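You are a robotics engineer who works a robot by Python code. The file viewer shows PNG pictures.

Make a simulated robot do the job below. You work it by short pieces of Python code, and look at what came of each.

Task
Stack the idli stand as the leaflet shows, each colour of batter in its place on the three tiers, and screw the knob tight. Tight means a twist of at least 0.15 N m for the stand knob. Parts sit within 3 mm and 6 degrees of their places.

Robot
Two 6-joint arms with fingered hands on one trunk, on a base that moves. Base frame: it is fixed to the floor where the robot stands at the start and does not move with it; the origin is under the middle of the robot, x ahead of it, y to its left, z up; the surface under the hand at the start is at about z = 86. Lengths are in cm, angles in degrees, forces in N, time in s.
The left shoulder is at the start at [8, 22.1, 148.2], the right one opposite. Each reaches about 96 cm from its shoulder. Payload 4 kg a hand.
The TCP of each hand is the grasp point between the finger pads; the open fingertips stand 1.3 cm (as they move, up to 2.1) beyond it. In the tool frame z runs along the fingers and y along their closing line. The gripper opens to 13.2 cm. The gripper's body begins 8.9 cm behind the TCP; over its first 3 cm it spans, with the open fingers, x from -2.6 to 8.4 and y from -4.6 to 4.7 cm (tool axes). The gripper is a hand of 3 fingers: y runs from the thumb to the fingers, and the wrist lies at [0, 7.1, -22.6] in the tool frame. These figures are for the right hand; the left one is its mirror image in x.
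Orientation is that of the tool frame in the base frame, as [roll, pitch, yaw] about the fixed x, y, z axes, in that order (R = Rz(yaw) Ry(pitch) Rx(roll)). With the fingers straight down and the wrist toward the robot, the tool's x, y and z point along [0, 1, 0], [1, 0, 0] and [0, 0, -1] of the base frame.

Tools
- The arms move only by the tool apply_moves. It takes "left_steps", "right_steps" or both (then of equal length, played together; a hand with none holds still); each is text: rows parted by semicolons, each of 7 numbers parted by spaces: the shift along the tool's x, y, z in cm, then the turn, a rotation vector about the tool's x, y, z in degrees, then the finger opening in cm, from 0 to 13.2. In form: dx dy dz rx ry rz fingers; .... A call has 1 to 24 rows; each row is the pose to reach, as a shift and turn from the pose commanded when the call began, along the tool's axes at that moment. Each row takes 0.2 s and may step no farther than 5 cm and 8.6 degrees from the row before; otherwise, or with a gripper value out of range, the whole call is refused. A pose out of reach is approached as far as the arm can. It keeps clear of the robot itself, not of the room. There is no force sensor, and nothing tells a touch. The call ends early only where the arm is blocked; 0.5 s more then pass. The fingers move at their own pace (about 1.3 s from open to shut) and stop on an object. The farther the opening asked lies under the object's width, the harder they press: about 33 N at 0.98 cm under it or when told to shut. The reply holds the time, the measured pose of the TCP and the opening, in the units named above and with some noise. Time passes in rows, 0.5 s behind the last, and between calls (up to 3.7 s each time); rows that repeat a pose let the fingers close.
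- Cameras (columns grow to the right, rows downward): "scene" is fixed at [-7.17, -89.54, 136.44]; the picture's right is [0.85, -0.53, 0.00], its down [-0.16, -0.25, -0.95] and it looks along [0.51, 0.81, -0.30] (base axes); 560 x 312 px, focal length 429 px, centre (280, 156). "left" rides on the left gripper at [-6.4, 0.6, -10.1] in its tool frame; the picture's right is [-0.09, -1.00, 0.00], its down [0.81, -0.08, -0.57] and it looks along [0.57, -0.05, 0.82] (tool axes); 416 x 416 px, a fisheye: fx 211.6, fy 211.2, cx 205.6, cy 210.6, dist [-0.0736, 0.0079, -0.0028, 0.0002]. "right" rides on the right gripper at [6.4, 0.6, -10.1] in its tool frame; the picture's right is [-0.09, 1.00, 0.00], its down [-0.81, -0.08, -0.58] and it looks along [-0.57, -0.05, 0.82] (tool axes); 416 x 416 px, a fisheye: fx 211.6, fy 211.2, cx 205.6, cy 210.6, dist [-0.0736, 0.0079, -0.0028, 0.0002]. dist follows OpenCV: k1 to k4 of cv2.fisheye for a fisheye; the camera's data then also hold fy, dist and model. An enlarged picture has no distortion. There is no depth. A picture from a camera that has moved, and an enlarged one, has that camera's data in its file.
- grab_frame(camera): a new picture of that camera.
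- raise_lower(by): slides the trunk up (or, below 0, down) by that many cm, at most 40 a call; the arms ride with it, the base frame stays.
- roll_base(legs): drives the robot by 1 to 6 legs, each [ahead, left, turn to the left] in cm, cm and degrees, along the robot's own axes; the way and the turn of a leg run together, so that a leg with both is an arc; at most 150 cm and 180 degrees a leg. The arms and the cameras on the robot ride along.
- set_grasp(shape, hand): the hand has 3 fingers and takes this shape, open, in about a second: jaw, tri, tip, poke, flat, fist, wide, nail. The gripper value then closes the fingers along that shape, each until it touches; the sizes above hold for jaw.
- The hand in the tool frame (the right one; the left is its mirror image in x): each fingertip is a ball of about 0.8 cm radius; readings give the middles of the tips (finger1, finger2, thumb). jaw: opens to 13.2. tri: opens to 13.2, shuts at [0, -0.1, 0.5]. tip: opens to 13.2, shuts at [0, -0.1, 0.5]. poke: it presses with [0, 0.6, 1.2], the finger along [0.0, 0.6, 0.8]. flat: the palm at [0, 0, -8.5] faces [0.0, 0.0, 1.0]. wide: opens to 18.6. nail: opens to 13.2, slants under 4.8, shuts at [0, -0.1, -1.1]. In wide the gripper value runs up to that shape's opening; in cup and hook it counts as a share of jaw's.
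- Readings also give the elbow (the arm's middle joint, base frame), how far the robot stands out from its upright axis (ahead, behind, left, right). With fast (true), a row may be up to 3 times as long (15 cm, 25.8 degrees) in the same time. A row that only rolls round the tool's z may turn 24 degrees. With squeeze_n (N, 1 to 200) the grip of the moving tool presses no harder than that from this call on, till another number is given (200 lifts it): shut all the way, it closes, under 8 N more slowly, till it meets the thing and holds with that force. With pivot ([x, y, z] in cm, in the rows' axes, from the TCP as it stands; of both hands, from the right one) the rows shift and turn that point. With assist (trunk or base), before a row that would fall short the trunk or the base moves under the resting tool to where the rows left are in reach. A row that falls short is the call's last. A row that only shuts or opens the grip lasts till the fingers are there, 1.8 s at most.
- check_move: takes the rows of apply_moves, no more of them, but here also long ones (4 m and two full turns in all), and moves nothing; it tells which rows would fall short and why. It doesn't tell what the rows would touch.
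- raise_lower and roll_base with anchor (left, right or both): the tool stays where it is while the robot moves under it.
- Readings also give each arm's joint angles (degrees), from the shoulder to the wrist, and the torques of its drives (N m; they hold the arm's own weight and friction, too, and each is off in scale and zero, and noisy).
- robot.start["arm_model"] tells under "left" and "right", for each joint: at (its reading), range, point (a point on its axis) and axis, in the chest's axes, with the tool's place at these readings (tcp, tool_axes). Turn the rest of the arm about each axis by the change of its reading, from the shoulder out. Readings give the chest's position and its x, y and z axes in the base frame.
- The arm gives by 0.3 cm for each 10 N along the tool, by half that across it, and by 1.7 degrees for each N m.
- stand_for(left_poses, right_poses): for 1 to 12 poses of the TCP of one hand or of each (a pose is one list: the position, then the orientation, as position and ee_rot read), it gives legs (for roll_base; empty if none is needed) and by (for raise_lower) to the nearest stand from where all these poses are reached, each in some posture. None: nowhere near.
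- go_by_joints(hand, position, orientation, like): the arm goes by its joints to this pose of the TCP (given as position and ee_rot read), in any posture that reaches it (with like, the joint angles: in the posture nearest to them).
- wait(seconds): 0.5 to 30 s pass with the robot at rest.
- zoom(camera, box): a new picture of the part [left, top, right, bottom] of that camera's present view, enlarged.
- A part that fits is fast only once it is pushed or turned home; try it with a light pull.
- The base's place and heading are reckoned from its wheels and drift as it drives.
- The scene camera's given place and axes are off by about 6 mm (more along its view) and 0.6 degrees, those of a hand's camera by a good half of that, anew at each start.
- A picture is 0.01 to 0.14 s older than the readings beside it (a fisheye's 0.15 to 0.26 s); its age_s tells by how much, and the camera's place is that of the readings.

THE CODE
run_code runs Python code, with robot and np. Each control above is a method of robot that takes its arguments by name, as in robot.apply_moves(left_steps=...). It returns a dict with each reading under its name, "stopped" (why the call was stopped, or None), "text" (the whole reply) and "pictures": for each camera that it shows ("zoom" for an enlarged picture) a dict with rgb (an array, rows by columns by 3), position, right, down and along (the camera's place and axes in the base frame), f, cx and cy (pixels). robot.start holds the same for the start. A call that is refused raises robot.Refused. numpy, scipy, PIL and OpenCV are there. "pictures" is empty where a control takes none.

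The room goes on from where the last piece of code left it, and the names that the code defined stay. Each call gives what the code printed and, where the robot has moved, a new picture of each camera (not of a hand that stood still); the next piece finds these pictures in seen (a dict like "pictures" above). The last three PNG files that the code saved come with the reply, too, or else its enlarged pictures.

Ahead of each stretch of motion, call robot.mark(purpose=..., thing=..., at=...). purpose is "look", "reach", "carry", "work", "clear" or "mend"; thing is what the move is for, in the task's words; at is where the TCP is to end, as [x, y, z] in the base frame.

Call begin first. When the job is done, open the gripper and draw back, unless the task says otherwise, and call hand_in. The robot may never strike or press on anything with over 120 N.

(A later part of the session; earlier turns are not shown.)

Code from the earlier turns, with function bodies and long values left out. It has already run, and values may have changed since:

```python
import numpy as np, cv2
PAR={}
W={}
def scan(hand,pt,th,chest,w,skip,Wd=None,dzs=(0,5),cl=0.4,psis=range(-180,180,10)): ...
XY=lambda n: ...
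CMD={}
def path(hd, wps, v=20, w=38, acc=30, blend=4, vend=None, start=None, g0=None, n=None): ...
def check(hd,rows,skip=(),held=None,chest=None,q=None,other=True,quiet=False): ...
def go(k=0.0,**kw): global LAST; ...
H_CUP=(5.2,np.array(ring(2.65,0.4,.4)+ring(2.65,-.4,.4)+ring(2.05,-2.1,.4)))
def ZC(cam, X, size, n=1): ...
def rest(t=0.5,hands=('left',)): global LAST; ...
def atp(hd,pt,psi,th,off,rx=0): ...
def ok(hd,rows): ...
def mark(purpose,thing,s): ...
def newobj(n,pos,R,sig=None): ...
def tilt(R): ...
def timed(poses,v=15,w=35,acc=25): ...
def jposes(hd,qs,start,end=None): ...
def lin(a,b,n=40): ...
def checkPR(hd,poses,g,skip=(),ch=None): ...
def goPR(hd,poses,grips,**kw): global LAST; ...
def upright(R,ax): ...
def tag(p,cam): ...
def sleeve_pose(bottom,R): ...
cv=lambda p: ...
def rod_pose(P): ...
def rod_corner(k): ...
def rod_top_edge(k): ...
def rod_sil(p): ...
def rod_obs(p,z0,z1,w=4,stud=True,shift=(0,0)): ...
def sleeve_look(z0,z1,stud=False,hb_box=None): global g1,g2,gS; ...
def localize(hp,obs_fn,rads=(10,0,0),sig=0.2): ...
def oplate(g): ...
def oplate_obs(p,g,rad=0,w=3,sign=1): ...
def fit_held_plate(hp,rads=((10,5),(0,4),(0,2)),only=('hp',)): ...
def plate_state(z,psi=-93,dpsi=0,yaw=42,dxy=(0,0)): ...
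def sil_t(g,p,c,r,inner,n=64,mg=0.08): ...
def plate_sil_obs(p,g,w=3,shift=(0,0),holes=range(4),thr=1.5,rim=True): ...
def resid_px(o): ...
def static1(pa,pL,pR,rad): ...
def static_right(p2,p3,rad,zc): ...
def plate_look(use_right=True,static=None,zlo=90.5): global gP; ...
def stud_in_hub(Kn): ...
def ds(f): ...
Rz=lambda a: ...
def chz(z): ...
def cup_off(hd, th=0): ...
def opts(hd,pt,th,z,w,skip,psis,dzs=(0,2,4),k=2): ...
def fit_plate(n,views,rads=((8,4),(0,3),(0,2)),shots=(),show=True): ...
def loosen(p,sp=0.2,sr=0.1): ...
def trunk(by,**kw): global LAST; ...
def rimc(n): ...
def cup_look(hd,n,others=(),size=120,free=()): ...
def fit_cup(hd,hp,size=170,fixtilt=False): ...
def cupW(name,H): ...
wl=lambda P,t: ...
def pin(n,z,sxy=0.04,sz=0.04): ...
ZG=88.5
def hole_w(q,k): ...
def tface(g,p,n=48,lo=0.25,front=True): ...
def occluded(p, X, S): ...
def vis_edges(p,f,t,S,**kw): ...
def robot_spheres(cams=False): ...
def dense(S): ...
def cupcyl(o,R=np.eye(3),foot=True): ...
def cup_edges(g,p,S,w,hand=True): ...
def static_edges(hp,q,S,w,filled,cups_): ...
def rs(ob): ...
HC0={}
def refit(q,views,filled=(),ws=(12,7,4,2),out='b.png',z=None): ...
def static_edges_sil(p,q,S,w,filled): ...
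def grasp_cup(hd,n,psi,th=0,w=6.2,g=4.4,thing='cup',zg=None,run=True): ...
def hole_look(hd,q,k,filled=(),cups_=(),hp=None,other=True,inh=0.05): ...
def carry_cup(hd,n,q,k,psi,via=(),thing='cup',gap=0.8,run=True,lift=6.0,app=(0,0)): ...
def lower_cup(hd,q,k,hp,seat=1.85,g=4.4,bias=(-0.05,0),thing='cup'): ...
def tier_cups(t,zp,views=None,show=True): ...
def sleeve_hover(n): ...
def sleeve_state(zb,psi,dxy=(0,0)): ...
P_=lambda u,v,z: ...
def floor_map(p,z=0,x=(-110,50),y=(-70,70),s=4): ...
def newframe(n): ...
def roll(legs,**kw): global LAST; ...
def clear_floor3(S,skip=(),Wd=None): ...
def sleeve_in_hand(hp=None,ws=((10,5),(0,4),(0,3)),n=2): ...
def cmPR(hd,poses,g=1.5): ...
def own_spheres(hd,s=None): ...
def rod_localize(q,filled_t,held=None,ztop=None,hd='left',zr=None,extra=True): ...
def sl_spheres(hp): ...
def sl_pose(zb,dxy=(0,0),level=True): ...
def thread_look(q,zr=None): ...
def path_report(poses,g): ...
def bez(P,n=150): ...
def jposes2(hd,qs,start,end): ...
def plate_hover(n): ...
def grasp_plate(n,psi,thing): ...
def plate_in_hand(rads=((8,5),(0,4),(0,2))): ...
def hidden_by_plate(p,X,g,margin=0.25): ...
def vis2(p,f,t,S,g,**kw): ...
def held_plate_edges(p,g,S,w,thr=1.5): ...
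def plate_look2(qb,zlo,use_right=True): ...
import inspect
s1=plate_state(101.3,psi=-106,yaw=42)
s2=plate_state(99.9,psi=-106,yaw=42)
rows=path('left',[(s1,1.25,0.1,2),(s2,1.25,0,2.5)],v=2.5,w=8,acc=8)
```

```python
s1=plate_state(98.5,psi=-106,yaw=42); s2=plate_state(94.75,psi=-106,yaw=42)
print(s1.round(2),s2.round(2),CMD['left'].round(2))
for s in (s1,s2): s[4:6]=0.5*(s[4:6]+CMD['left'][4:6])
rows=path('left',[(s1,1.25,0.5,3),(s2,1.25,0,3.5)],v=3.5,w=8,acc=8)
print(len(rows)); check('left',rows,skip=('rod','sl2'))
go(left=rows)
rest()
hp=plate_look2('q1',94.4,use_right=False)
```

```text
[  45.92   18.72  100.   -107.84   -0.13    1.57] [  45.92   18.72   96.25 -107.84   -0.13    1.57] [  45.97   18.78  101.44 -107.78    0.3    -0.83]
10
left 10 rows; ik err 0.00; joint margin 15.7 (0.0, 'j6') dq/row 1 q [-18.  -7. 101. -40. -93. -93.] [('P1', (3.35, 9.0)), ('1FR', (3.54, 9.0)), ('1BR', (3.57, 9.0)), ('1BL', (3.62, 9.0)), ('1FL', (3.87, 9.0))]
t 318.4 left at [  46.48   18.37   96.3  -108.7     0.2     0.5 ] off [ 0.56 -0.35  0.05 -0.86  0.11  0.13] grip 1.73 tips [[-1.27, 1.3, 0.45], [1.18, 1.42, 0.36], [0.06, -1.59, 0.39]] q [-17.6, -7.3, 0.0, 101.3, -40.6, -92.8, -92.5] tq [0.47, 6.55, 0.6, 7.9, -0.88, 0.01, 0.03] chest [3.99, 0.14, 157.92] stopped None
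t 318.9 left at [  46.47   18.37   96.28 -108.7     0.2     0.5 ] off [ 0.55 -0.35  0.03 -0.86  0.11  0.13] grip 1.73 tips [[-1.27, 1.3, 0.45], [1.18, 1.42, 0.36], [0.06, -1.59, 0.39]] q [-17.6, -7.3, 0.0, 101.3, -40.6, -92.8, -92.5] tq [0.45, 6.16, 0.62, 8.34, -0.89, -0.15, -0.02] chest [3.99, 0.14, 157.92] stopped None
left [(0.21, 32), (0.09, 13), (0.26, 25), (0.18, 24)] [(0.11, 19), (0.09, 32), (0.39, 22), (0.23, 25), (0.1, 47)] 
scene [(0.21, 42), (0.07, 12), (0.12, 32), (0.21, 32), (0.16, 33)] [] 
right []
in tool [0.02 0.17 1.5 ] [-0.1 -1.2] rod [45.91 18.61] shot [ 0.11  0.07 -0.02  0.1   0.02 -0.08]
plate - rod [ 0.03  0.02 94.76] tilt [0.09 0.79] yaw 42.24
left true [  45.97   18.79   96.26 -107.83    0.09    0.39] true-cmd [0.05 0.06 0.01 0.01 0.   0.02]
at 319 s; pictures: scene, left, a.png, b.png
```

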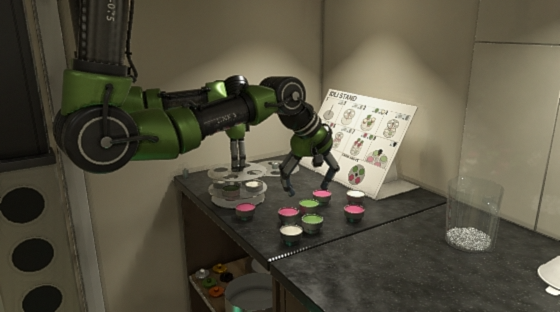

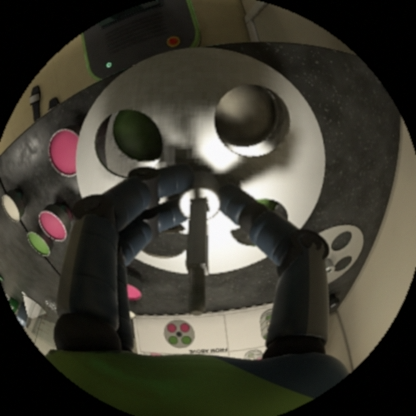

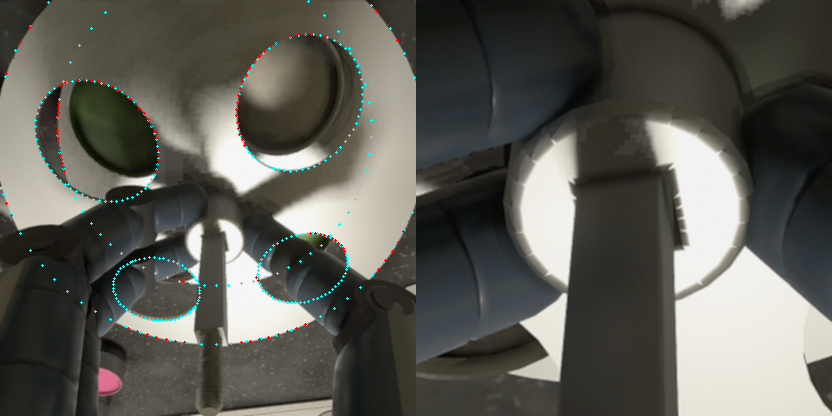

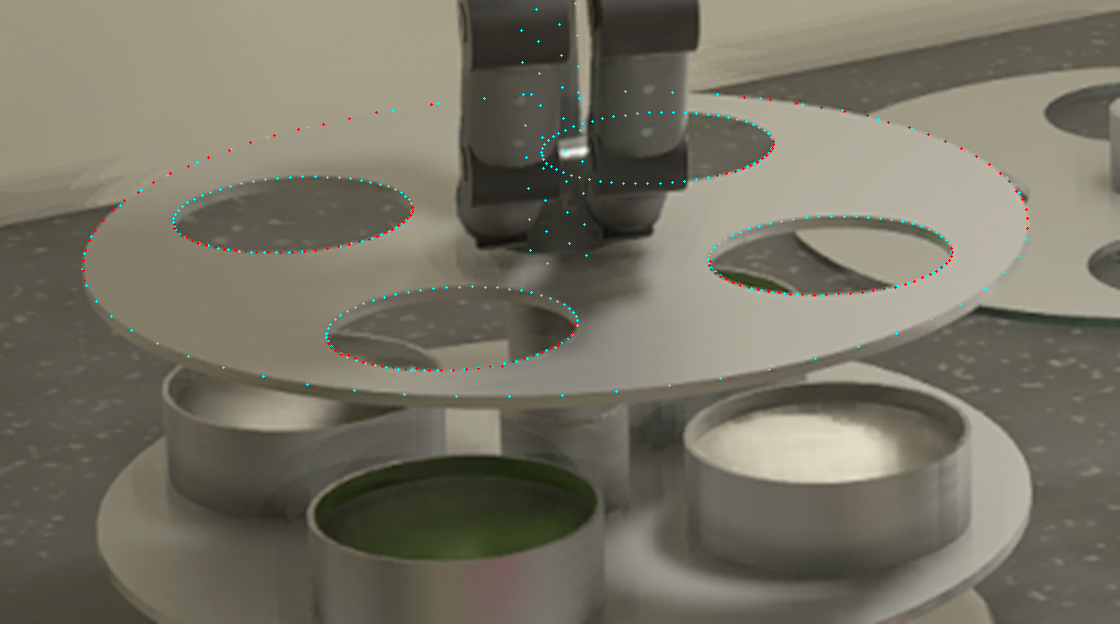

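```python
print({k:(type(v).__name__, getattr(v,'shape',None)) for k,v in W.items()})
print(W['P1'] if not hasattr(W['P1'],'shape') or W['P1'].size<30 else W['P1'][:5], W['sl2'], W['p1'],W['1BL'],W['rod'])
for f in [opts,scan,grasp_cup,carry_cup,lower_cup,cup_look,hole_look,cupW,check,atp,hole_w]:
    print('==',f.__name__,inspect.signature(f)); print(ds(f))
```

```text
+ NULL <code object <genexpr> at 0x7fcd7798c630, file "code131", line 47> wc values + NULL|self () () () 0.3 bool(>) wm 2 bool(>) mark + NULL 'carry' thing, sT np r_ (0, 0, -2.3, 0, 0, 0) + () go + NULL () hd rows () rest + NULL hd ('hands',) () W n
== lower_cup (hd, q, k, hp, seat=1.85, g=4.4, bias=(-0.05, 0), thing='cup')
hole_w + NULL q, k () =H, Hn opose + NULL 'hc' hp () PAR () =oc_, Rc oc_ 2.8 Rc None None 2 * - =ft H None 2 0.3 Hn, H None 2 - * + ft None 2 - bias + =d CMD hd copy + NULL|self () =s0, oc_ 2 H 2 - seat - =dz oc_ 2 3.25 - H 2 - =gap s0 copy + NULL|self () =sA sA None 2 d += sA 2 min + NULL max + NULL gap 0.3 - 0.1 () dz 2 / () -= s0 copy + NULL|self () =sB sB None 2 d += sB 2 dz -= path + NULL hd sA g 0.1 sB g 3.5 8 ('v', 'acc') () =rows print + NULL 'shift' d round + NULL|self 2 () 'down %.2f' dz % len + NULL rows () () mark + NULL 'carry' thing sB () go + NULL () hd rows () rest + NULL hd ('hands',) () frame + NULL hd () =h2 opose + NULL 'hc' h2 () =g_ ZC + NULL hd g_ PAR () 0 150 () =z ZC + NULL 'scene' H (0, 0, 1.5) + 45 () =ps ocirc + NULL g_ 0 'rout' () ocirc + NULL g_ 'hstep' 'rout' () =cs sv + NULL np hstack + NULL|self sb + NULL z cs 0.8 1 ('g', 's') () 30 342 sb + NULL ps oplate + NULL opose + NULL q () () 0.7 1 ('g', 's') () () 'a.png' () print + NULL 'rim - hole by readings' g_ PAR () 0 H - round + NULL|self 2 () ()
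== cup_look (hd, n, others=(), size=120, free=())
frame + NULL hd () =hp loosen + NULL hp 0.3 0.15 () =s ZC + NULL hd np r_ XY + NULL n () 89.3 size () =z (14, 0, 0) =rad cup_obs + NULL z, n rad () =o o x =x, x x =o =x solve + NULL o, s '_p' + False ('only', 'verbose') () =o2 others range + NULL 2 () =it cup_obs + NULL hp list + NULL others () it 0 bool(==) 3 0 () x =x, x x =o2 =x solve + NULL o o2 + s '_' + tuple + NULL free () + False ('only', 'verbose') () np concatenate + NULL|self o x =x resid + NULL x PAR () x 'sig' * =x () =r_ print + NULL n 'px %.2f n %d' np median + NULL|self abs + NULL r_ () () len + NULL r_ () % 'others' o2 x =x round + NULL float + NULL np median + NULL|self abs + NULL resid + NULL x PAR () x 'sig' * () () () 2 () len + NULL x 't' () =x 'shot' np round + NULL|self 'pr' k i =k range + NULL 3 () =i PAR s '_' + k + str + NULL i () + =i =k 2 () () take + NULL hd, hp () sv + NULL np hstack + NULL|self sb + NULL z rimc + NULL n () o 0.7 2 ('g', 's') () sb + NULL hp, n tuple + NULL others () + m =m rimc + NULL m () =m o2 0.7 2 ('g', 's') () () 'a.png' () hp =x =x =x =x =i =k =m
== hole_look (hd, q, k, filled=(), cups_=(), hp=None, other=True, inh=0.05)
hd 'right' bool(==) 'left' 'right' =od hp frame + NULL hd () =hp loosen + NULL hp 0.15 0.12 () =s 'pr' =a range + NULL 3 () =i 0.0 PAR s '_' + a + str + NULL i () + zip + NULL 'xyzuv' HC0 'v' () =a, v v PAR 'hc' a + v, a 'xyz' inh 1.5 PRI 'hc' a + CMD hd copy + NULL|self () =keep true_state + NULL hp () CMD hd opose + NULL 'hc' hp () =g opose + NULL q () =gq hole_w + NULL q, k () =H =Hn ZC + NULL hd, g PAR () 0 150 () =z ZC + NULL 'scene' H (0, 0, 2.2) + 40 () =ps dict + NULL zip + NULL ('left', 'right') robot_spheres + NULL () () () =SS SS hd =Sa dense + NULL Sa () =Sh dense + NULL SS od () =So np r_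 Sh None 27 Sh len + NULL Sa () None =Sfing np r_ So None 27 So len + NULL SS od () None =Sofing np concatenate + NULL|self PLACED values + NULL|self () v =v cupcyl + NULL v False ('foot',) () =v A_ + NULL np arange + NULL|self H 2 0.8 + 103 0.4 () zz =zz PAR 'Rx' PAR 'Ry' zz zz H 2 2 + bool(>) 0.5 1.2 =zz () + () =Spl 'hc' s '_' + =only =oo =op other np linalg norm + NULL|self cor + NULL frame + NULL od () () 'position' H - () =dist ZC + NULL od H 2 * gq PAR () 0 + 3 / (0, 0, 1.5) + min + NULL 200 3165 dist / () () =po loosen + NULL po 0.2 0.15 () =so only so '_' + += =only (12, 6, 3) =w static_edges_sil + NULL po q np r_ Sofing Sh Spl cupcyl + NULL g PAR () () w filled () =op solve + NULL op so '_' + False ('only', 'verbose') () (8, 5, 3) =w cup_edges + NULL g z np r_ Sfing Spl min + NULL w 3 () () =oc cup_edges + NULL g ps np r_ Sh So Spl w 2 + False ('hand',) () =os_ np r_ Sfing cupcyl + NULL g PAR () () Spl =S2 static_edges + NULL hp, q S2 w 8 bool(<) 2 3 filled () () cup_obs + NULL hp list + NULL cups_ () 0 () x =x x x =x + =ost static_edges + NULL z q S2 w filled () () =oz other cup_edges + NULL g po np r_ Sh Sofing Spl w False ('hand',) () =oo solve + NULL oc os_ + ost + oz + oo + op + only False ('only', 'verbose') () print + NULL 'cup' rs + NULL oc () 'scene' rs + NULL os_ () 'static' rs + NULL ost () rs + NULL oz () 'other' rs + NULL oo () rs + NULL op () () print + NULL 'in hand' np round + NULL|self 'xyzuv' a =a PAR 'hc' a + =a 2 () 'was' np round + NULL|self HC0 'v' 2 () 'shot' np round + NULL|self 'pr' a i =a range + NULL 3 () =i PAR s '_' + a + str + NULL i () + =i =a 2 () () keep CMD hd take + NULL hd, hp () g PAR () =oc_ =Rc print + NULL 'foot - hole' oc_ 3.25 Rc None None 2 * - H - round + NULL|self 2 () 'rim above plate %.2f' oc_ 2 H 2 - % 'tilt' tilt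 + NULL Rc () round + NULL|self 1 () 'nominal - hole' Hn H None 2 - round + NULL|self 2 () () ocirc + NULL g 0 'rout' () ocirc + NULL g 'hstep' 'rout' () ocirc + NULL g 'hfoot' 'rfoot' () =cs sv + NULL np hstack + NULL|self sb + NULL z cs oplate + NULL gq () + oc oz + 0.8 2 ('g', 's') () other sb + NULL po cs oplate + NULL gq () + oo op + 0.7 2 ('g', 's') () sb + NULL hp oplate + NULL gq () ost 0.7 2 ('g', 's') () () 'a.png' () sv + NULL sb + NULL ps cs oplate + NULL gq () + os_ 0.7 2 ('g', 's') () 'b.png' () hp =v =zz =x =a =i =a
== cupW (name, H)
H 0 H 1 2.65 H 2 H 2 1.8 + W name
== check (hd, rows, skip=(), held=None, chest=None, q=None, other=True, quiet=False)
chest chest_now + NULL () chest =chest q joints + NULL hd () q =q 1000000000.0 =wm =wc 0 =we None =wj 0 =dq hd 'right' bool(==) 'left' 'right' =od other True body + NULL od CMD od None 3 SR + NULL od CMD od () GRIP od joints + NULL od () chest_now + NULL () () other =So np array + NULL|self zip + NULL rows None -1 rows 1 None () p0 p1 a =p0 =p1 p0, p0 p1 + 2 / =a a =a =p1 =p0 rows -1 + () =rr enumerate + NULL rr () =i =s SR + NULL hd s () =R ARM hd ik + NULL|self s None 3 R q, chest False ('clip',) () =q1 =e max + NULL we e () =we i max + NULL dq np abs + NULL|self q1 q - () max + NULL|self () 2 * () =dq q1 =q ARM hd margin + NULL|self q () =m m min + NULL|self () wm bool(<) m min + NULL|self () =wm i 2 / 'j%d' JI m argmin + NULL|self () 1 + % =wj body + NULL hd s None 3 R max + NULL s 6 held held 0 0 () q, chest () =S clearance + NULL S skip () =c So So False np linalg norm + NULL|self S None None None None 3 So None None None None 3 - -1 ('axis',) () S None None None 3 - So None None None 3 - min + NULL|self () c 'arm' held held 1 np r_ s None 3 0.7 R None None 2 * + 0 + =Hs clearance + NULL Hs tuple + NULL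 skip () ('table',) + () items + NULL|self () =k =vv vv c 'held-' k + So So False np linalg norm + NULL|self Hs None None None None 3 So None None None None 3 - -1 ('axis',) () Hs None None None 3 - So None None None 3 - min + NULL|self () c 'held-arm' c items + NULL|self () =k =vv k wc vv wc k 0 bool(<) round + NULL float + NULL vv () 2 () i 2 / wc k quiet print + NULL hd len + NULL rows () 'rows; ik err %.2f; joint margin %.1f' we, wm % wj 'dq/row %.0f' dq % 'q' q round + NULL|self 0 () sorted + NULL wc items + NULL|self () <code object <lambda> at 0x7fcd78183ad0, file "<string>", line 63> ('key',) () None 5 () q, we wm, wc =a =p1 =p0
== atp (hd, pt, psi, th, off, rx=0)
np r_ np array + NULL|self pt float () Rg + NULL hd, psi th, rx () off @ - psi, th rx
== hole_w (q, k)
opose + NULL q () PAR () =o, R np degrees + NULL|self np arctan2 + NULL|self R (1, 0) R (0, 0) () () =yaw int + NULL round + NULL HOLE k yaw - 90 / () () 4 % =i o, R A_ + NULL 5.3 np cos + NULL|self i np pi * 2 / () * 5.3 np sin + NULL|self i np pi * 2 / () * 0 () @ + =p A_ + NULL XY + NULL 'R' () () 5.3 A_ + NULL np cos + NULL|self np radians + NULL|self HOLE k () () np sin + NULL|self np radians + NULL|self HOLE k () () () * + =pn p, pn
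at 319 s; pictures: none, as the robot has not moved
```

```python
print(W)
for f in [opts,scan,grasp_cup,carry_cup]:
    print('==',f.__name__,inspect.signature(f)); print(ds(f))
```

```text
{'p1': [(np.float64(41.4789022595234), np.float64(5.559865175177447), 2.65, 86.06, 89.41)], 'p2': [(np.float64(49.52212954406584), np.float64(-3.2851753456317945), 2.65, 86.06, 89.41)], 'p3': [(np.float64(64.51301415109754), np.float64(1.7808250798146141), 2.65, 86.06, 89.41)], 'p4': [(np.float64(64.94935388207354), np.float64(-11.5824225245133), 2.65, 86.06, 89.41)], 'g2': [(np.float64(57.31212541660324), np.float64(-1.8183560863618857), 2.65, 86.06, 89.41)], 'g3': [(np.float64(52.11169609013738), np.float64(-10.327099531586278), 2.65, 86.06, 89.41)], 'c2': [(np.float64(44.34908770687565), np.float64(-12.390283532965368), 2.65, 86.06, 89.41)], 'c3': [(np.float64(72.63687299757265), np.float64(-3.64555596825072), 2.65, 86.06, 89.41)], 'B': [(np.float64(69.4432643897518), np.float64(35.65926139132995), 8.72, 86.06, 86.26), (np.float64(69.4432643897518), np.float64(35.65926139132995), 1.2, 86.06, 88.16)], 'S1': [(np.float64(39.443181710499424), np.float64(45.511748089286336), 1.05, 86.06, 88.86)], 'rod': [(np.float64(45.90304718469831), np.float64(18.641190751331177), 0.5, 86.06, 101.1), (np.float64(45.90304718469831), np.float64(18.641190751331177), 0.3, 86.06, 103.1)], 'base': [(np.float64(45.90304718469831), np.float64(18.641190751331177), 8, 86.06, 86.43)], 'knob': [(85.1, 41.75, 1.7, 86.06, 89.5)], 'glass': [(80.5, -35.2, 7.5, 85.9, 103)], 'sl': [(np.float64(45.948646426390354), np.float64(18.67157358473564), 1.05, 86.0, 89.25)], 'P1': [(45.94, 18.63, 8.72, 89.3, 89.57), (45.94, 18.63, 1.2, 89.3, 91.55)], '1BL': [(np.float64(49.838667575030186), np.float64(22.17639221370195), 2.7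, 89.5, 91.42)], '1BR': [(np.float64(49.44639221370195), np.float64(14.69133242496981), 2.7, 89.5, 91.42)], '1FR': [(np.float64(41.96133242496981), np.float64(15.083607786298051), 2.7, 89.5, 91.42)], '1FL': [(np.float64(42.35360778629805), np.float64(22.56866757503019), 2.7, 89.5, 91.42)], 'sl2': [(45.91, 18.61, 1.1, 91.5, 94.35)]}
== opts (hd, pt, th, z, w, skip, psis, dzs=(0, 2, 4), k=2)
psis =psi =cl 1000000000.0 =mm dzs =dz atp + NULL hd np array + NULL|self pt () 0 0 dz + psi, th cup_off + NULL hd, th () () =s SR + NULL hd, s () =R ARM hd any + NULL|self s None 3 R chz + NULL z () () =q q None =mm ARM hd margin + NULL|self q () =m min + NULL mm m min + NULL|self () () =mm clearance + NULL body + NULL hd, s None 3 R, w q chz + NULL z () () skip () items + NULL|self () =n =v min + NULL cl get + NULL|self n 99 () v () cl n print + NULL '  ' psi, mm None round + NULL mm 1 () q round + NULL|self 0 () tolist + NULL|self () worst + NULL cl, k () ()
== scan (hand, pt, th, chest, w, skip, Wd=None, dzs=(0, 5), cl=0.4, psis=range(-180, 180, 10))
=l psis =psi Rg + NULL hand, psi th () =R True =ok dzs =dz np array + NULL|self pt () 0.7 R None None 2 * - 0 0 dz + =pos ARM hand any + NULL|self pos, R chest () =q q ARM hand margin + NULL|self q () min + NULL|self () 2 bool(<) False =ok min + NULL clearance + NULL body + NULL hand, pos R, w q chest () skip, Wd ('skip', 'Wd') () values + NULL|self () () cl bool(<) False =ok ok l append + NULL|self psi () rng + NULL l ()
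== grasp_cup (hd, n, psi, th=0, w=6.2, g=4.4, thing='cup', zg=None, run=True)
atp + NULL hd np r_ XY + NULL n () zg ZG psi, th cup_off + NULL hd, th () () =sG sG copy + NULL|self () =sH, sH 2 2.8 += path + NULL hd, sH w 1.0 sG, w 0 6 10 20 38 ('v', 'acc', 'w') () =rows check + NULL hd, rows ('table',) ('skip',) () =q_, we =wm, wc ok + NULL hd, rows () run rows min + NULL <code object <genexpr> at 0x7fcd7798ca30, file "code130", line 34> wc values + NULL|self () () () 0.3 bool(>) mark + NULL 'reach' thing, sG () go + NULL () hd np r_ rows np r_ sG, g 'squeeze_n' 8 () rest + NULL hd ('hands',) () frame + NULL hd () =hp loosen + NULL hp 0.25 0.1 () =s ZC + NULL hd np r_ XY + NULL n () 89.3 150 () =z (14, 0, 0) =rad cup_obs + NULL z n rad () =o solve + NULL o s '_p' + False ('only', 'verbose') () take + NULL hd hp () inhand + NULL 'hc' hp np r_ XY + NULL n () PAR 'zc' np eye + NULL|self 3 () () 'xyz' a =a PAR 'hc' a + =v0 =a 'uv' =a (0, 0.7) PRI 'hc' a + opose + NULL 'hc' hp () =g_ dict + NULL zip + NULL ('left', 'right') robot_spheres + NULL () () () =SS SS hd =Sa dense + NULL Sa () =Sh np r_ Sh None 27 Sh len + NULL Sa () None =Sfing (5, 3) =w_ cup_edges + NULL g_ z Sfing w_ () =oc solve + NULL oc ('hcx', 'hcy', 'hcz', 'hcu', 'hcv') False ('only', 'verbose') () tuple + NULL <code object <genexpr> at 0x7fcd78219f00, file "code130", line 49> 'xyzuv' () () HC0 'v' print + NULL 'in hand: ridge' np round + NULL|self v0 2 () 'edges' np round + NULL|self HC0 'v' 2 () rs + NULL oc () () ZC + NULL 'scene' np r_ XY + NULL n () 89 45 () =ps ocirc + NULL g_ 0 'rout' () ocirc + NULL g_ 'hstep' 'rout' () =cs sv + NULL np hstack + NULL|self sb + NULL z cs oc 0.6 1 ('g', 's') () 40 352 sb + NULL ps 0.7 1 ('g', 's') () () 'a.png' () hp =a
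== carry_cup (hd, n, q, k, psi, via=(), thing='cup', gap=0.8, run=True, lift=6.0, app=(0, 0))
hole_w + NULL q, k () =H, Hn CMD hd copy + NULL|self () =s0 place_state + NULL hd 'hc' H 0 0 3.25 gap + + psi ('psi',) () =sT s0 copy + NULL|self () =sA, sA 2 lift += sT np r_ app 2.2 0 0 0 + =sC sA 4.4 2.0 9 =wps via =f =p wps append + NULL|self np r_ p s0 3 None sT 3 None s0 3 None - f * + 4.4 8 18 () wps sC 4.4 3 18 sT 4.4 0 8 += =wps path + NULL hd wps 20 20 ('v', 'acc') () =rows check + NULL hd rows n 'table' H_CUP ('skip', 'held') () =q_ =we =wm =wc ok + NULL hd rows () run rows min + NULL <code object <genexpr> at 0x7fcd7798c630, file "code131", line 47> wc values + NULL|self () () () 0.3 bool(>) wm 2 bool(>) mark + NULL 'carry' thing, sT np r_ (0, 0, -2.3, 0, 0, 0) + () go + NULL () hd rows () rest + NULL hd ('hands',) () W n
at 319 s; pictures: none, as the robot has not moved
```

```python
W['P2']=[(45.93,18.62,8.72,94.3,94.6),(45.93,18.62,1.2,94.3,96.55)]
newobj('q2',[45.93,18.62,94.6],Rz(42)); 
for th in (0,8,15):
    print('th',th,'grasp p1')
    opts('left',[*XY('p1'),ZG],th,157.9,6.2,('table',),range(-180,-90,10),k=3)
H,Hn=hole_w('q2','FL'); print(H,Hn)
for th in (0,8):
    print('th',th,'place FL')
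    opts('left',H+[0,0,1.85-0.85],th,157.9,5.9,('table','P2'),range(-170,-110,10),k=3)
print(ZG,PAR['zc'])
```

```text
th 0 grasp p1
   -180 (np.float64(36.4), [-36.0, -15.0, 103.0, -27.0, -57.0, -136.0], [('p1', 0.54), ('P2', 3.28), ('P1', 3.4)])
   -170 (np.float64(44.8), [-38.0, -14.0, 102.0, -32.0, -63.0, -124.0], [('p1', 0.54), ('P2', 2.27), ('P1', 2.65)])
   -160 (np.float64(45.4), [-39.0, -13.0, 101.0, -36.0, -70.0, -114.0], [('p1', 0.54), ('P2', 1.29), ('P1', 1.92)])
   -150 (np.float64(38.6), [-40.0, -11.0, 99.0, -38.0, -76.0, -105.0], [('P2', 0.38), ('p1', 0.54), ('P1', 1.25)])
   -140 (np.float64(31.8), [-41.0, -9.0, 98.0, -40.0, -83.0, -96.0], [('P2', -0.34), ('p1', 0.54), ('P1', 0.67)])
   -130 (np.float64(25.2), [-41.0, -7.0, 96.0, -40.0, -90.0, -89.0], [('P2', -0.65), ('P1', 0.23), ('p1', 0.54)])
   -120 (np.float64(18.9), [-41.0, -5.0, 94.0, -39.0, -96.0, -81.0], [('P2', -0.73), ('P1', -0.06), ('p1', 0.54)])
   -110 (np.float64(13.0), [-40.0, -4.0, 92.0, -38.0, -102.0, -74.0], [('P2', -0.73), ('P1', -0.17), ('p1', 0.54)])
   -100 (np.float64(7.6), [-39.0, -2.0, 91.0, -36.0, -107.0, -66.0], [('P2', -0.73), ('P1', -0.09), ('p1', 0.54)])
th 8 grasp p1
   -180 (np.float64(32.0), [-30.0, -18.0, 105.0, -17.0, -50.0, -140.0], [('p1', 0.54), ('P2', 2.4), ('P1', 3.21)])
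   -170 (np.float64(42.4), [-33.0, -17.0, 105.0, -26.0, -55.0, -125.0], [('p1', 0.54), ('P2', 1.52), ('P1', 2.44)])
   -160 (np.float64(43.1), [-36.0, -17.0, 104.0, -32.0, -61.0, -112.0], [('p1', 0.54), ('P2', 0.63), ('P1', 1.71)])
   -150 (np.float64(44.1), [-38.0, -15.0, 103.0, -37.0, -68.0, -101.0], [('P2', -0.15), ('p1', 0.54), ('P1', 1.05)])
   -140 (np.float64(39.2), [-40.0, -14.0, 102.0, -39.0, -76.0, -92.0], [('P2', -0.53), ('P1', 0.52), ('p1', 0.54)])
   -130 (np.float64(31.8), [-41.0, -12.0, 100.0, -40.0, -83.0, -83.0], [('P2', -0.78), ('P1', 0.14), ('p1', 0.54)])
   -120 (np.float64(24.6), [-42.0, -10.0, 98.0, -40.0, -90.0, -75.0], [('P2', -0.78), ('P1', -0.09), ('p1', 0.54)])
   -110 (np.float64(17.9), [-42.0, -8.0, 97.0, -40.0, -97.0, -67.0], [('P2', -0.78), ('P1', -0.17), ('p1', 0.54)])
   -100 (np.float64(11.6), [-42.0, -6.0, 95.0, -38.0, -103.0, -59.0], [('P2', -0.78), ('P1', -0.06), ('p1', 0.54)])
th 15 grasp p1
   -180 (np.float64(25.5), [-25.0, -20.0, 105.0, -7.0, -44.0, -146.0], [('p1', 0.53), ('P2', 1.31), ('P1', 2.97)])
   -170 (np.float64(41.5), [-28.0, -20.0, 106.0, -19.0, -47.0, -128.0], [('p1', 0.53), ('P2', 0.75), ('P1', 2.22)])
   -160 (np.float64(41.6), [-32.0, -20.0, 105.0, -29.0, -53.0, -112.0], [('P2', -0.03), ('p1', 0.53), ('P1', 1.52)])
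   -150 (np.float64(42.2), [-36.0, -19.0, 105.0, -35.0, -60.0, -98.0], [('P2', -0.65), ('p1', 0.53), ('P1', 0.89)])
   -140 (np.float64(43.1), [-39.0, -18.0, 104.0, -39.0, -68.0, -87.0], [('P2', -0.92), ('P1', 0.38), ('p1', 0.53)])
   -130 (np.float64(38.2), [-41.0, -16.0, 103.0, -41.0, -77.0, -77.0], [('P2', -0.92), ('P1', 0.04), ('p1', 0.53)])
   -120 (np.float64(30.0), [-43.0, -14.0, 101.0, -42.0, -85.0, -68.0], [('P2', -0.92), ('P1', -0.13), ('p1', 0.53)])
   -110 (np.float64(22.3), [-44.0, -12.0, 99.0, -42.0, -93.0, -60.0], [('P2', -0.89), ('P1', -0.17), ('p1', 0.53)])
   -100 (np.float64(15.2), [-45.0, -9.0, 97.0, -40.0, -100.0, -53.0], [('P2', -0.83), ('P1', -0.03), ('p1', 0.53)])
[42.38 22.56 94.6 ] [42.36 22.55]
th 0 place FL
   -170 (np.float64(5.1), [-1.0, -22.0, 120.0, -8.0, -59.0, -167.0], [('sl2', 2.88), ('rod', 2.93), ('1BL', 3.41)])
   -160 (np.float64(19.3), [-4.0, -22.0, 120.0, -17.0, -62.0, -153.0], [('rod', 3.18), ('1FL', 3.48), ('sl2', 3.51)])
   -150 (np.float64(27.6), [-7.0, -21.0, 119.0, -25.0, -67.0, -140.0], [('rod', 3.41), ('1FL', 3.48), ('1BL', 3.73)])
   -140 (np.float64(28.6), [-9.0, -20.0, 118.0, -30.0, -73.0, -129.0], [('rod', 3.45), ('1FL', 3.49), ('1FR', 3.69)])
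   -130 (np.float64(29.8), [-10.0, -18.0, 117.0, -35.0, -79.0, -119.0], [('sl2', 3.26), ('rod', 3.48), ('1FL', 3.49)])
   -120 (np.float64(29.1), [-11.0, -16.0, 116.0, -38.0, -86.0, -111.0], [('sl2', 2.64), ('rod', 3.01), ('1FR', 3.44)])
th 8 place FL
   -170 (np.float64(-3.2), [6.0, -23.0, 121.0, 5.0, -57.0, -175.0], [('sl2', 2.89), ('rod', 3.23), ('1FL', 3.32)])
   -160 (np.float64(13.1), [3.0, -24.0, 121.0, -6.0, -57.0, -159.0], [('1FL', 3.32), ('sl2', 3.51), ('1BL', 3.53)])
   -150 (np.float64(26.0), [-0.0, -24.0, 121.0, -16.0, -60.0, -144.0], [('1FL', 3.32), ('1BL', 3.73), ('1FR', 4.11)])
   -140 (np.float64(26.3), [-3.0, -23.0, 121.0, -24.0, -64.0, -130.0], [('1FL', 3.32), ('1FR', 3.85), ('sl2', 3.92)])
   -130 (np.float64(27.0), [-6.0, -22.0, 120.0, -30.0, -70.0, -117.0], [('1FL', 3.32), ('sl2', 3.32), ('rod', 3.67)])
   -120 (np.float64(27.9), [-9.0, -21.0, 119.0, -35.0, -77.0, -107.0], [('sl2', 2.71), ('rod', 3.02), ('1FL', 3.32)])
88.5 89.33407809736809
at 319 s; pictures: none, as the robot has not moved
```

```python
s0=CMD['left'].copy(); sD=s0.copy(); sD[2]-=0.2; sD[:2]+=[-0.03,-0.02]
sU=sD.copy(); sU[2]=106.0; sU[4:]=0
sM=sD.copy(); sM[2]=98.5
sH=atp('left',[*XY('p1'),ZG+5.8],-170,0,cup_off('left',0))
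sV=np.r_[sH[0]+0.3,sH[1]+1.0,101.5,-160,0,0]
rows=path('left',[(sM,3.4,1,10),(sU,4.5,2.0,18),(sV,6.2,4,20),(sH,6.2,0,14)],v=20,w=45,acc=25,start=sD,g0=3.4)
check('left',rows,skip=('table','sl2'))
check('left',rows[5:],skip=('table',))
print(ok('left',rows),len(rows))
```

```text
left 14 rows; ik err 0.01; joint margin 12.0 (4.0, 'j6') dq/row 6 q [ -38.  -14.  105.  -31.  -66. -125.] [('rod', (0.41, 5.0)), ('P2', (0.63, 0.0)), ('1FR', (3.83, 0.0)), ('1BL', (3.86, 0.0)), ('1BR', (3.88, 0.0))]
left 9 rows; ik err 0.01; joint margin 16.1 (0.0, 'j6') dq/row 6 q [ -38.  -14.  105.  -31.  -66. -125.] [('rod', (0.41, 0.0)), ('P2', (2.51, 6.5)), ('p1', (4.22, 8.0)), ('P1', (5.07, 8.0)), ('1BR', (6.24, 8.0))]
None 14
at 319 s; pictures: scene
```

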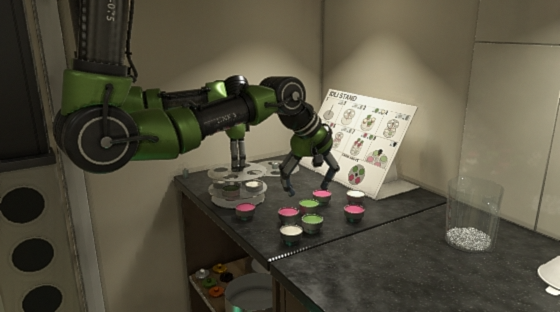

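```python
sU[2]=107.5
sV=np.r_[sH[0]+0.6,sH[1]+1.5,103.5,-155,0,0]
rows=path('left',[(sM,3.4,1,10),(sU,5.0,2.0,18),(sV,6.2,4,20),(sH,6.2,0,14)],v=20,w=45,acc=25,start=sD,g0=3.4)
q_,we,wm,wc=check('left',rows,skip=('table','sl2'))
if min(v[0] for k,v in wc.items() if k!='P2')>0.55:
    mark('carry','second plate',sD)
    go(left=np.array([np.r_[(s0+sD)/2,1.25],np.r_[sD,1.25]]))
    mark('clear','second plate',sU)
    go(left=np.array([np.r_[sD,3.4]]))
    mark('reach','pink batter cup',sH)
    go(left=rows)
    rest()
    hp=cup_look('left','p1',others=('p2',))
```

```text
left 15 rows; ik err 0.01; joint margin 8.7 (4.0, 'j6') dq/row 6 q [ -38.  -14.  105.  -31.  -66. -125.] [('P2', (0.62, 0.0)), ('rod', (1.36, 0.5)), ('1FR', (3.8, 0.0)), ('1BL', (3.84, 0.0)), ('1BR', (3.86, 0.0))]
t 319.6 left at [  46.47   18.23   96.17 -108.7     0.2     0.5 ] off [ 0.53 -0.54  0.11 -0.87  0.11  0.11] grip 1.73 tips [[-1.27, 1.3, 0.45], [1.18, 1.42, 0.36], [0.06, -1.59, 0.39]] q [-17.6, -7.2, 0.0, 101.0, -40.5, -92.6, -92.3] tq [0.95, 7.31, 0.45, 8.13, -0.89, 0.05, 0.07] chest [3.99, 0.16, 157.92] stopped None
t 320.7 left at [  46.45   18.45   96.17 -108.7     0.2     0.5 ] off [ 0.51 -0.32  0.11 -0.87  0.11  0.11] grip 3.44 tips [[-1.17, 2.35, 0.53], [1.19, 2.37, 0.48], [0.0, -2.55, 0.41]] q [-17.6, -7.3, 0.0, 100.9, -40.5, -92.5, -92.2] tq [-0.35, 6.94, 0.61, 8.17, -0.45, -0.02, 0.0] chest [3.99, 0.18, 157.92] stopped None
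t 324.2 left at [  41.92    5.21   94.7  -170.5    -0.4     0.2 ] off [ 0.36 -0.38 -0.09 -0.5  -0.4   0.2 ] grip 6.15 tips [[-1.21, 3.86, 0.51], [1.15, 3.93, 0.46], [-0.06, -3.99, 0.42]] q [-38.1, -13.9, 0.0, 104.7, -32.4, -65.6, -124.6] tq [-0.44, 4.49, 0.6, 8.24, -0.38, 0.32, 0.07] chest [3.96, 0.15, 157.92] stopped None
t 324.7 left at [  41.91    5.22   94.7  -170.5    -0.3     0.3 ] off [ 0.35 -0.37 -0.09 -0.5  -0.3   0.3 ] grip 6.15 tips [[-1.21, 3.86, 0.51], [1.15, 3.93, 0.46], [-0.06, -3.99, 0.42]] q [-38.1, -14.0, 0.0, 104.7, -32.4, -65.5, -124.5] tq [-0.09, 4.36, 0.51, 8.62, -0.3, 0.23, 0.04] chest [3.95, 0.16, 157.92] stopped None
p1 px 0.39 n 48 others [(0.31, 48)] shot [ 0.06 -0.03 -0.   -0.15  0.11  0.05]
left true [  41.47    5.58   94.58 -169.67   -0.17    0.27] true-cmd [-0.09 -0.01 -0.21  0.33 -0.17  0.27]
at 325 s; pictures: scene, left, a.png
```

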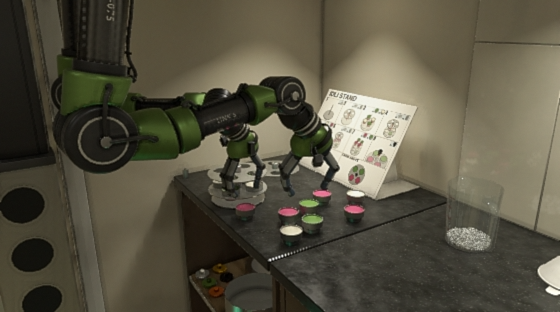

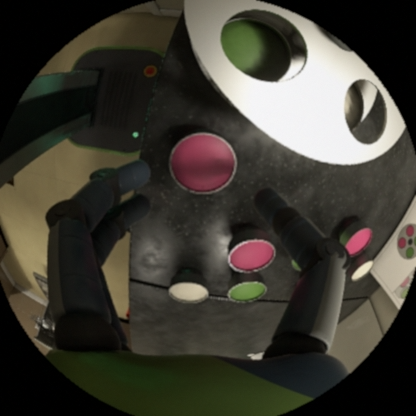

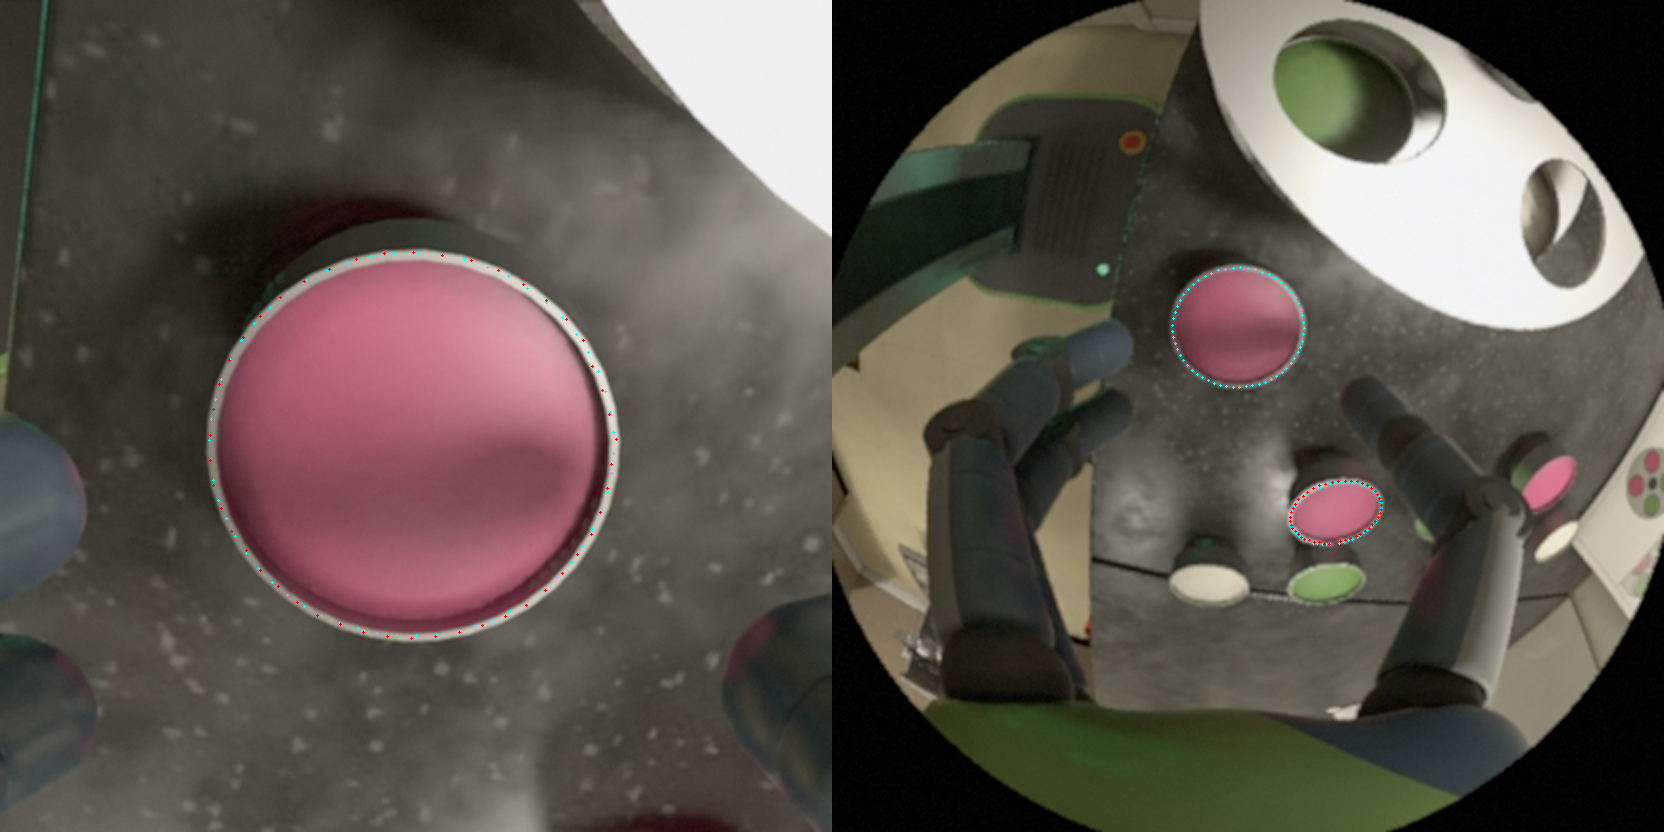

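```python
ps=ZC('scene',np.r_[XY('R'),94.0],75)
refit('q2',[hp,ps])
print(PAR['q2z'])
```

```text
q2 [(0.11, 39), (0.1, 24), (0.1, 30), (0.14, 27), (0.09, 19), (0.08, 14), (0.06, 11), (0.09, 15)] pos [45.95 18.68 94.54] tilt [ 0.04 -0.01] yaw 42.27
94.54300320696781
at 325 s; pictures: b.png
```

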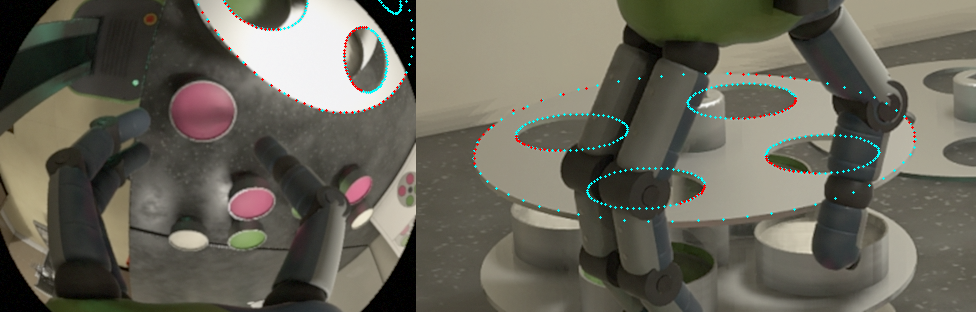

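```python
pin('q2',94.55)
hp=grasp_cup('left','p1',-170,0,thing='pink batter cup')
```

```text
left 6 rows; ik err 0.01; joint margin 43.1 (0.0, 'j4') dq/row 3 q [ -38.  -12.   94.  -34.  -58. -120.] [('p1', (0.54, 5.0)), ('P2', (2.23, 3.5)), ('P1', (2.65, 5.0)), ('base', (3.91, 5.0)), ('1BR', (5.01, 5.0))]
t 327.8 left at [  42.1     5.07   89.18 -171.1     0.     -0.2 ] off [ 0.54 -0.52  0.19 -1.1   0.   -0.2 ] grip 4.53 tips [[-1.15, 3.16, 0.65], [1.19, 3.1, 0.53], [-0.04, -3.01, 0.45]] q [-37.5, -12.3, 0.0, 93.9, -34.1, -57.2, -119.9] tq [0.09, 5.57, 0.43, 8.33, -0.36, 0.23, -0.01] chest [3.95, 0.16, 157.92] stopped None
t 328.3 left at [  42.11    5.07   89.18 -171.1     0.     -0.2 ] off [ 0.55 -0.52  0.19 -1.1   0.   -0.2 ] grip 4.52 tips [[-1.18, 3.07, 0.51], [1.19, 3.1, 0.53], [-0.02, -3.23, 0.48]] q [-37.5, -12.3, 0.0, 93.9, -34.1, -57.2, -119.9] tq [0.08, 5.19, 0.62, 8.34, -0.31, 0.24, 0.02] chest [3.95, 0.16, 157.92] stopped None
left true [  41.64    5.48   88.99 -170.25    0.07   -0.24] true-cmd [ 0.08 -0.11 -0.   -0.25  0.07 -0.24]
in hand: ridge [-0.1   0.15 -0.34] edges [-0.    0.14 -0.15 -0.77  0.12] [(1.86, 23), (0.51, 17), (0.39, 12)]
at 328 s; pictures: scene, left, a.png
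```

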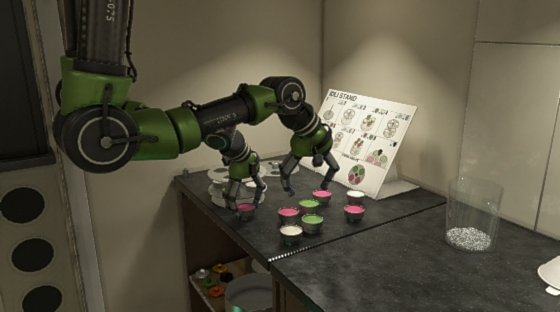

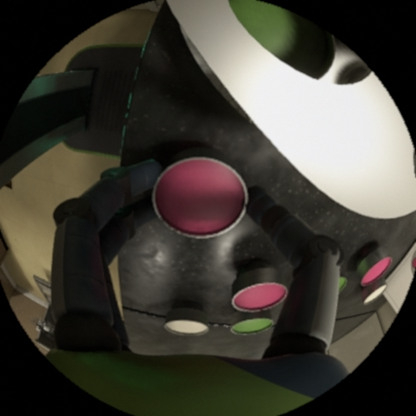

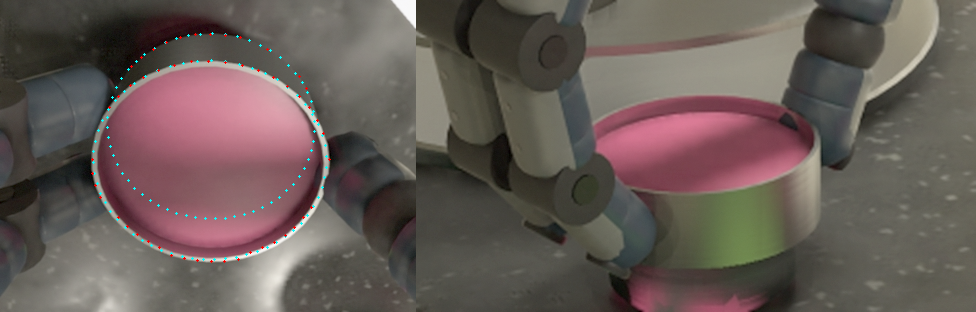

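```python
HC0['v']=(-0.08,0.15,-0.32,0.0,0.0)
for a,v in zip('xyzuv',HC0['v']): PAR['hc'+a]=v
print(H_CUP if not callable(H_CUP) else '')
rows=carry_cup('left','p1','q2','FL',-144,via=[(0.45,[37.6,13.0,101.3])],app=(-0.8,0.3),thing='pink batter cup',run=False,lift=11.0)
print(np.round(rows,1))
```

```text
(5.2, array([[ 2.25,  0.  ,  0.4 ,  0.4 ],
       [ 2.17,  0.58,  0.4 ,  0.4 ],
       [ 1.95,  1.12,  0.4 ,  0.4 ],
       [ 1.59,  1.59,  0.4 ,  0.4 ],
       [ 1.13,  1.95,  0.4 ,  0.4 ],
       [ 0.58,  2.17,  0.4 ,  0.4 ],
       [ 0.  ,  2.25,  0.4 ,  0.4 ],
       [-0.58,  2.17,  0.4 ,  0.4 ],
       [-1.12,  1.95,  0.4 ,  0.4 ],
       [-1.59,  1.59,  0.4 ,  0.4 ],
       [-1.95,  1.13,  0.4 ,  0.4 ],
       [-2.17,  0.58,  0.4 ,  0.4 ],
       [-2.25,  0.  ,  0.4 ,  0.4 ],
       [-2.17, -0.58,  0.4 ,  0.4 ],
       [-1.95, -1.12,  0.4 ,  0.4 ],
       [-1.59, -1.59,  0.4 ,  0.4 ],
       [-1.13, -1.95,  0.4 ,  0.4 ],
       [-0.58, -2.17,  0.4 ,  0.4 ],
       [-0.  , -2.25,  0.4 ,  0.4 ],
       [ 0.58, -2.17,  0.4 ,  0.4 ],
       [ 1.12, -1.95,  0.4 ,  0.4 ],
       [ 1.59, -1.59,  0.4 ,  0.4 ],
       [ 1.95, -1.13,  0.4 ,  0.4 ],
       [ 2.17, -0.58,  0.4 ,  0.4 ],
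       [ 2.25,  0.  , -0.4 ,  0.4 ],
       [ 2.17,  0.58, -0.4 ,  0.4 ],
       [ 1.95,  1.12, -0.4 ,  0.4 ],
       [ 1.59,  1.59, -0.4 ,  0.4 ],
       [ 1.13,  1.95, -0.4 ,  0.4 ],
       [ 0.58,  2.17, -0.4 ,  0.4 ],
       [ 0.  ,  2.25, -0.4 ,  0.4 ],
       [-0.58,  2.17, -0.4 ,  0.4 ],
       [-1.12,  1.95, -0.4 ,  0.4 ],
       [-1.59,  1.59, -0.4 ,  0.4 ],
       [-1.95,  1.13, -0.4 ,  0.4 ],
       [-2.17,  0.58, -0.4 ,  0.4 ],
       [-2.25,  0.  , -0.4 ,  0.4 ],
       [-2.17, -0.58, -0.4 ,  0.4 ],
       [-1.95, -1.12, -0.4 ,  0.4 ],
       [-1.59, -1.59, -0.4 ,  0.4 ],
       [-1.13, -1.95, -0.4 ,  0.4 ],
       [-0.58, -2.17, -0.4 ,  0.4 ],
       [-0.  , -2.25, -0.4 ,  0.4 ],
       [ 0.58, -2.17, -0.4 ,  0.4 ],
       [ 1.12, -1.95, -0.4 ,  0.4 ],
       [ 1.59, -1.59, -0.4 ,  0.4 ],
       [ 1.95, -1.13, -0.4 ,  0.4 ],
       [ 2.17, -0.58, -0.4 ,  0.4 ],
       [ 1.65,  0.  , -2.1 ,  0.4 ],
       [ 1.59,  0.43, -2.1 ,  0.4 ],
       [ 1.43,  0.82, -2.1 ,  0.4 ],
       [ 1.17,  1.17, -2.1 ,  0.4 ],
       [ 0.83,  1.43, -2.1 ,  0.4 ],
       [ 0.43,  1.59, -2.1 ,  0.4 ],
       [ 0.  ,  1.65, -2.1 ,  0.4 ],
       [-0.43,  1.59, -2.1 ,  0.4 ],
       [-0.82,  1.43, -2.1 ,  0.4 ],
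       [-1.17,  1.17, -2.1 ,  0.4 ],
       [-1.43,  0.83, -2.1 ,  0.4 ],
       [-1.59,  0.43, -2.1 ,  0.4 ],
       [-1.65,  0.  , -2.1 ,  0.4 ],
       [-1.59, -0.43, -2.1 ,  0.4 ],
       [-1.43, -0.82, -2.1 ,  0.4 ],
       [-1.17, -1.17, -2.1 ,  0.4 ],
       [-0.83, -1.43, -2.1 ,  0.4 ],
       [-0.43, -1.59, -2.1 ,  0.4 ],
       [-0.  , -1.65, -2.1 ,  0.4 ],
       [ 0.43, -1.59, -2.1 ,  0.4 ],
       [ 0.82, -1.43, -2.1 ,  0.4 ],
       [ 1.17, -1.17, -2.1 ,  0.4 ],
       [ 1.43, -0.83, -2.1 ,  0.4 ],
       [ 1.59, -0.43, -2.1 ,  0.4 ]]))
left 15 rows; ik err 0.01; joint margin 24.4 (9.0, 'j4') dq/row 7 q [  -8.  -20.  115.  -29.  -68. -131.] [('held-P2', (0.48, 14.0)), ('rod', (1.31, 9.5)), ('held-rod', (2.02, 14.0)), ('P2', (2.3, 14.0)), ('held-sl2', (2.3, 14.0))]
[[  41.6    5.5   89.5 -170.3    0.1   -0.2    4.4]
 [  41.6    5.5   90.7 -170.3    0.1   -0.2    4.4]
 [  41.6    5.5   92.5 -170.3    0.1   -0.2    4.4]
 [  41.6    5.5   94.2 -170.3    0.1   -0.2    4.4]
 [  41.6    5.5   96.  -170.3    0.1   -0.2    4.4]
 [  41.6    5.5   97.8 -170.3    0.1   -0.2    4.4]
 [  41.4    6.    99.7 -169.4    0.1   -0.2    4.4]
 [  40.1    8.3  100.5 -165.8    0.1   -0.2    4.4]
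 [  38.8   11.5  100.9 -160.9    0.1   -0.2    4.4]
 [  38.8   15.   101.  -155.6    0.1   -0.2    4.4]
 [  39.8   18.2  100.9 -150.8    0.1   -0.2    4.4]
 [  40.9   20.8  100.6 -147.     0.1   -0.2    4.4]
 [  41.8   22.3   99.8 -144.6    0.1   -0.2    4.4]
 [  42.4   22.6   98.7 -144.     0.1   -0.2    4.4]
 [  42.5   22.6   98.3 -144.     0.1   -0.2    4.4]]
at 328 s; pictures: scene
```

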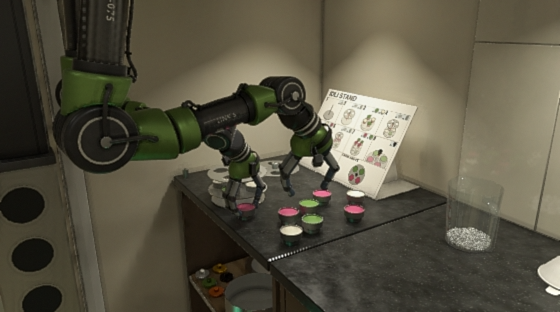

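```python
rows=carry_cup('left','p1','q2','FL',-144,via=[(0.5,[36.0,14.0,101.3])],app=(-1.0,0.3),thing='pink batter cup',run=True,lift=11.0)
hp=hole_look('left','q2','FL',filled=(),cups_=(),other=True)
```

```text
left 15 rows; ik err 0.01; joint margin 23.0 (9.0, 'j4') dq/row 8 q [  -8.  -20.  115.  -29.  -68. -131.] [('held-P2', (0.48, 14.0)), ('held-rod', (2.02, 14.0)), ('P2', (2.3, 14.0)), ('held-sl2', (2.3, 14.0)), ('rod', (2.4, 9.5))]
t 331.8 left at [  43.04   22.28   98.44 -145.1     0.2     0.  ] off [ 0.51 -0.27  0.16 -1.1   0.13  0.24] grip 4.52 tips [[-1.18, 3.07, 0.51], [1.19, 3.1, 0.53], [-0.02, -3.23, 0.48]] q [-7.9, -20.0, 0.0, 115.8, -28.7, -67.3, -131.7] tq [-0.5, 3.62, 0.52, 8.54, -0.4, 0.42, 0.08] chest [3.95, 0.19, 157.92] stopped None
t 332.3 left at [  43.06   22.27   98.44 -145.1     0.2     0.  ] off [ 0.53 -0.28  0.16 -1.1   0.13  0.24] grip 4.52 tips [[-1.21, 3.07, 0.59], [1.19, 3.1, 0.53], [-0.02, -3.23, 0.48]] q [-7.9, -20.0, 0.0, 115.8, -28.7, -67.3, -131.6] tq [-0.06, 2.7, 0.52, 8.92, -0.29, 0.31, 0.01] chest [3.94, 0.2, 157.92] stopped None
cup [(0.78, 24), (0.53, 17), (0.61, 15)] scene [(0.87, 13), (0.55, 9), (1.39, 9), (1.79, 17), (0.54, 10), (0.51, 6), (0.68, 6)] static [(0.31, 74), (0.55, 18), (0.77, 12), (0.19, 18), (0.54, 35)] [(0.28, 44), (0.45, 18), (0.36, 16), (0.5, 18), (0.1, 35)] other [(1.36, 6), (0.86, 4), (0.39, 6), (0.63, 10), (0.24, 9), (0.28, 6)] [(0.04, 17), (0.09, 20), (0.08, 17), (0.05, 14)]
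in hand [-0.03  0.13 -0.18 -0.33 -0.06] was [-0.08  0.15 -0.32  0.    0.  ] shot [ 0.03  0.21 -0.03  0.46 -0.1  -0.07]
left true [  42.52   22.6    98.47 -144.3    -0.2    -0.26] true-cmd [-0.01  0.05  0.19 -0.3  -0.27 -0.02]
foot - hole [0.03 0.02 0.85] rim above plate 4.10 tilt [-0.   0.1] nominal - hole [-0.    0.02]
at 332 s; pictures: scene, left, a.png, b.png
```

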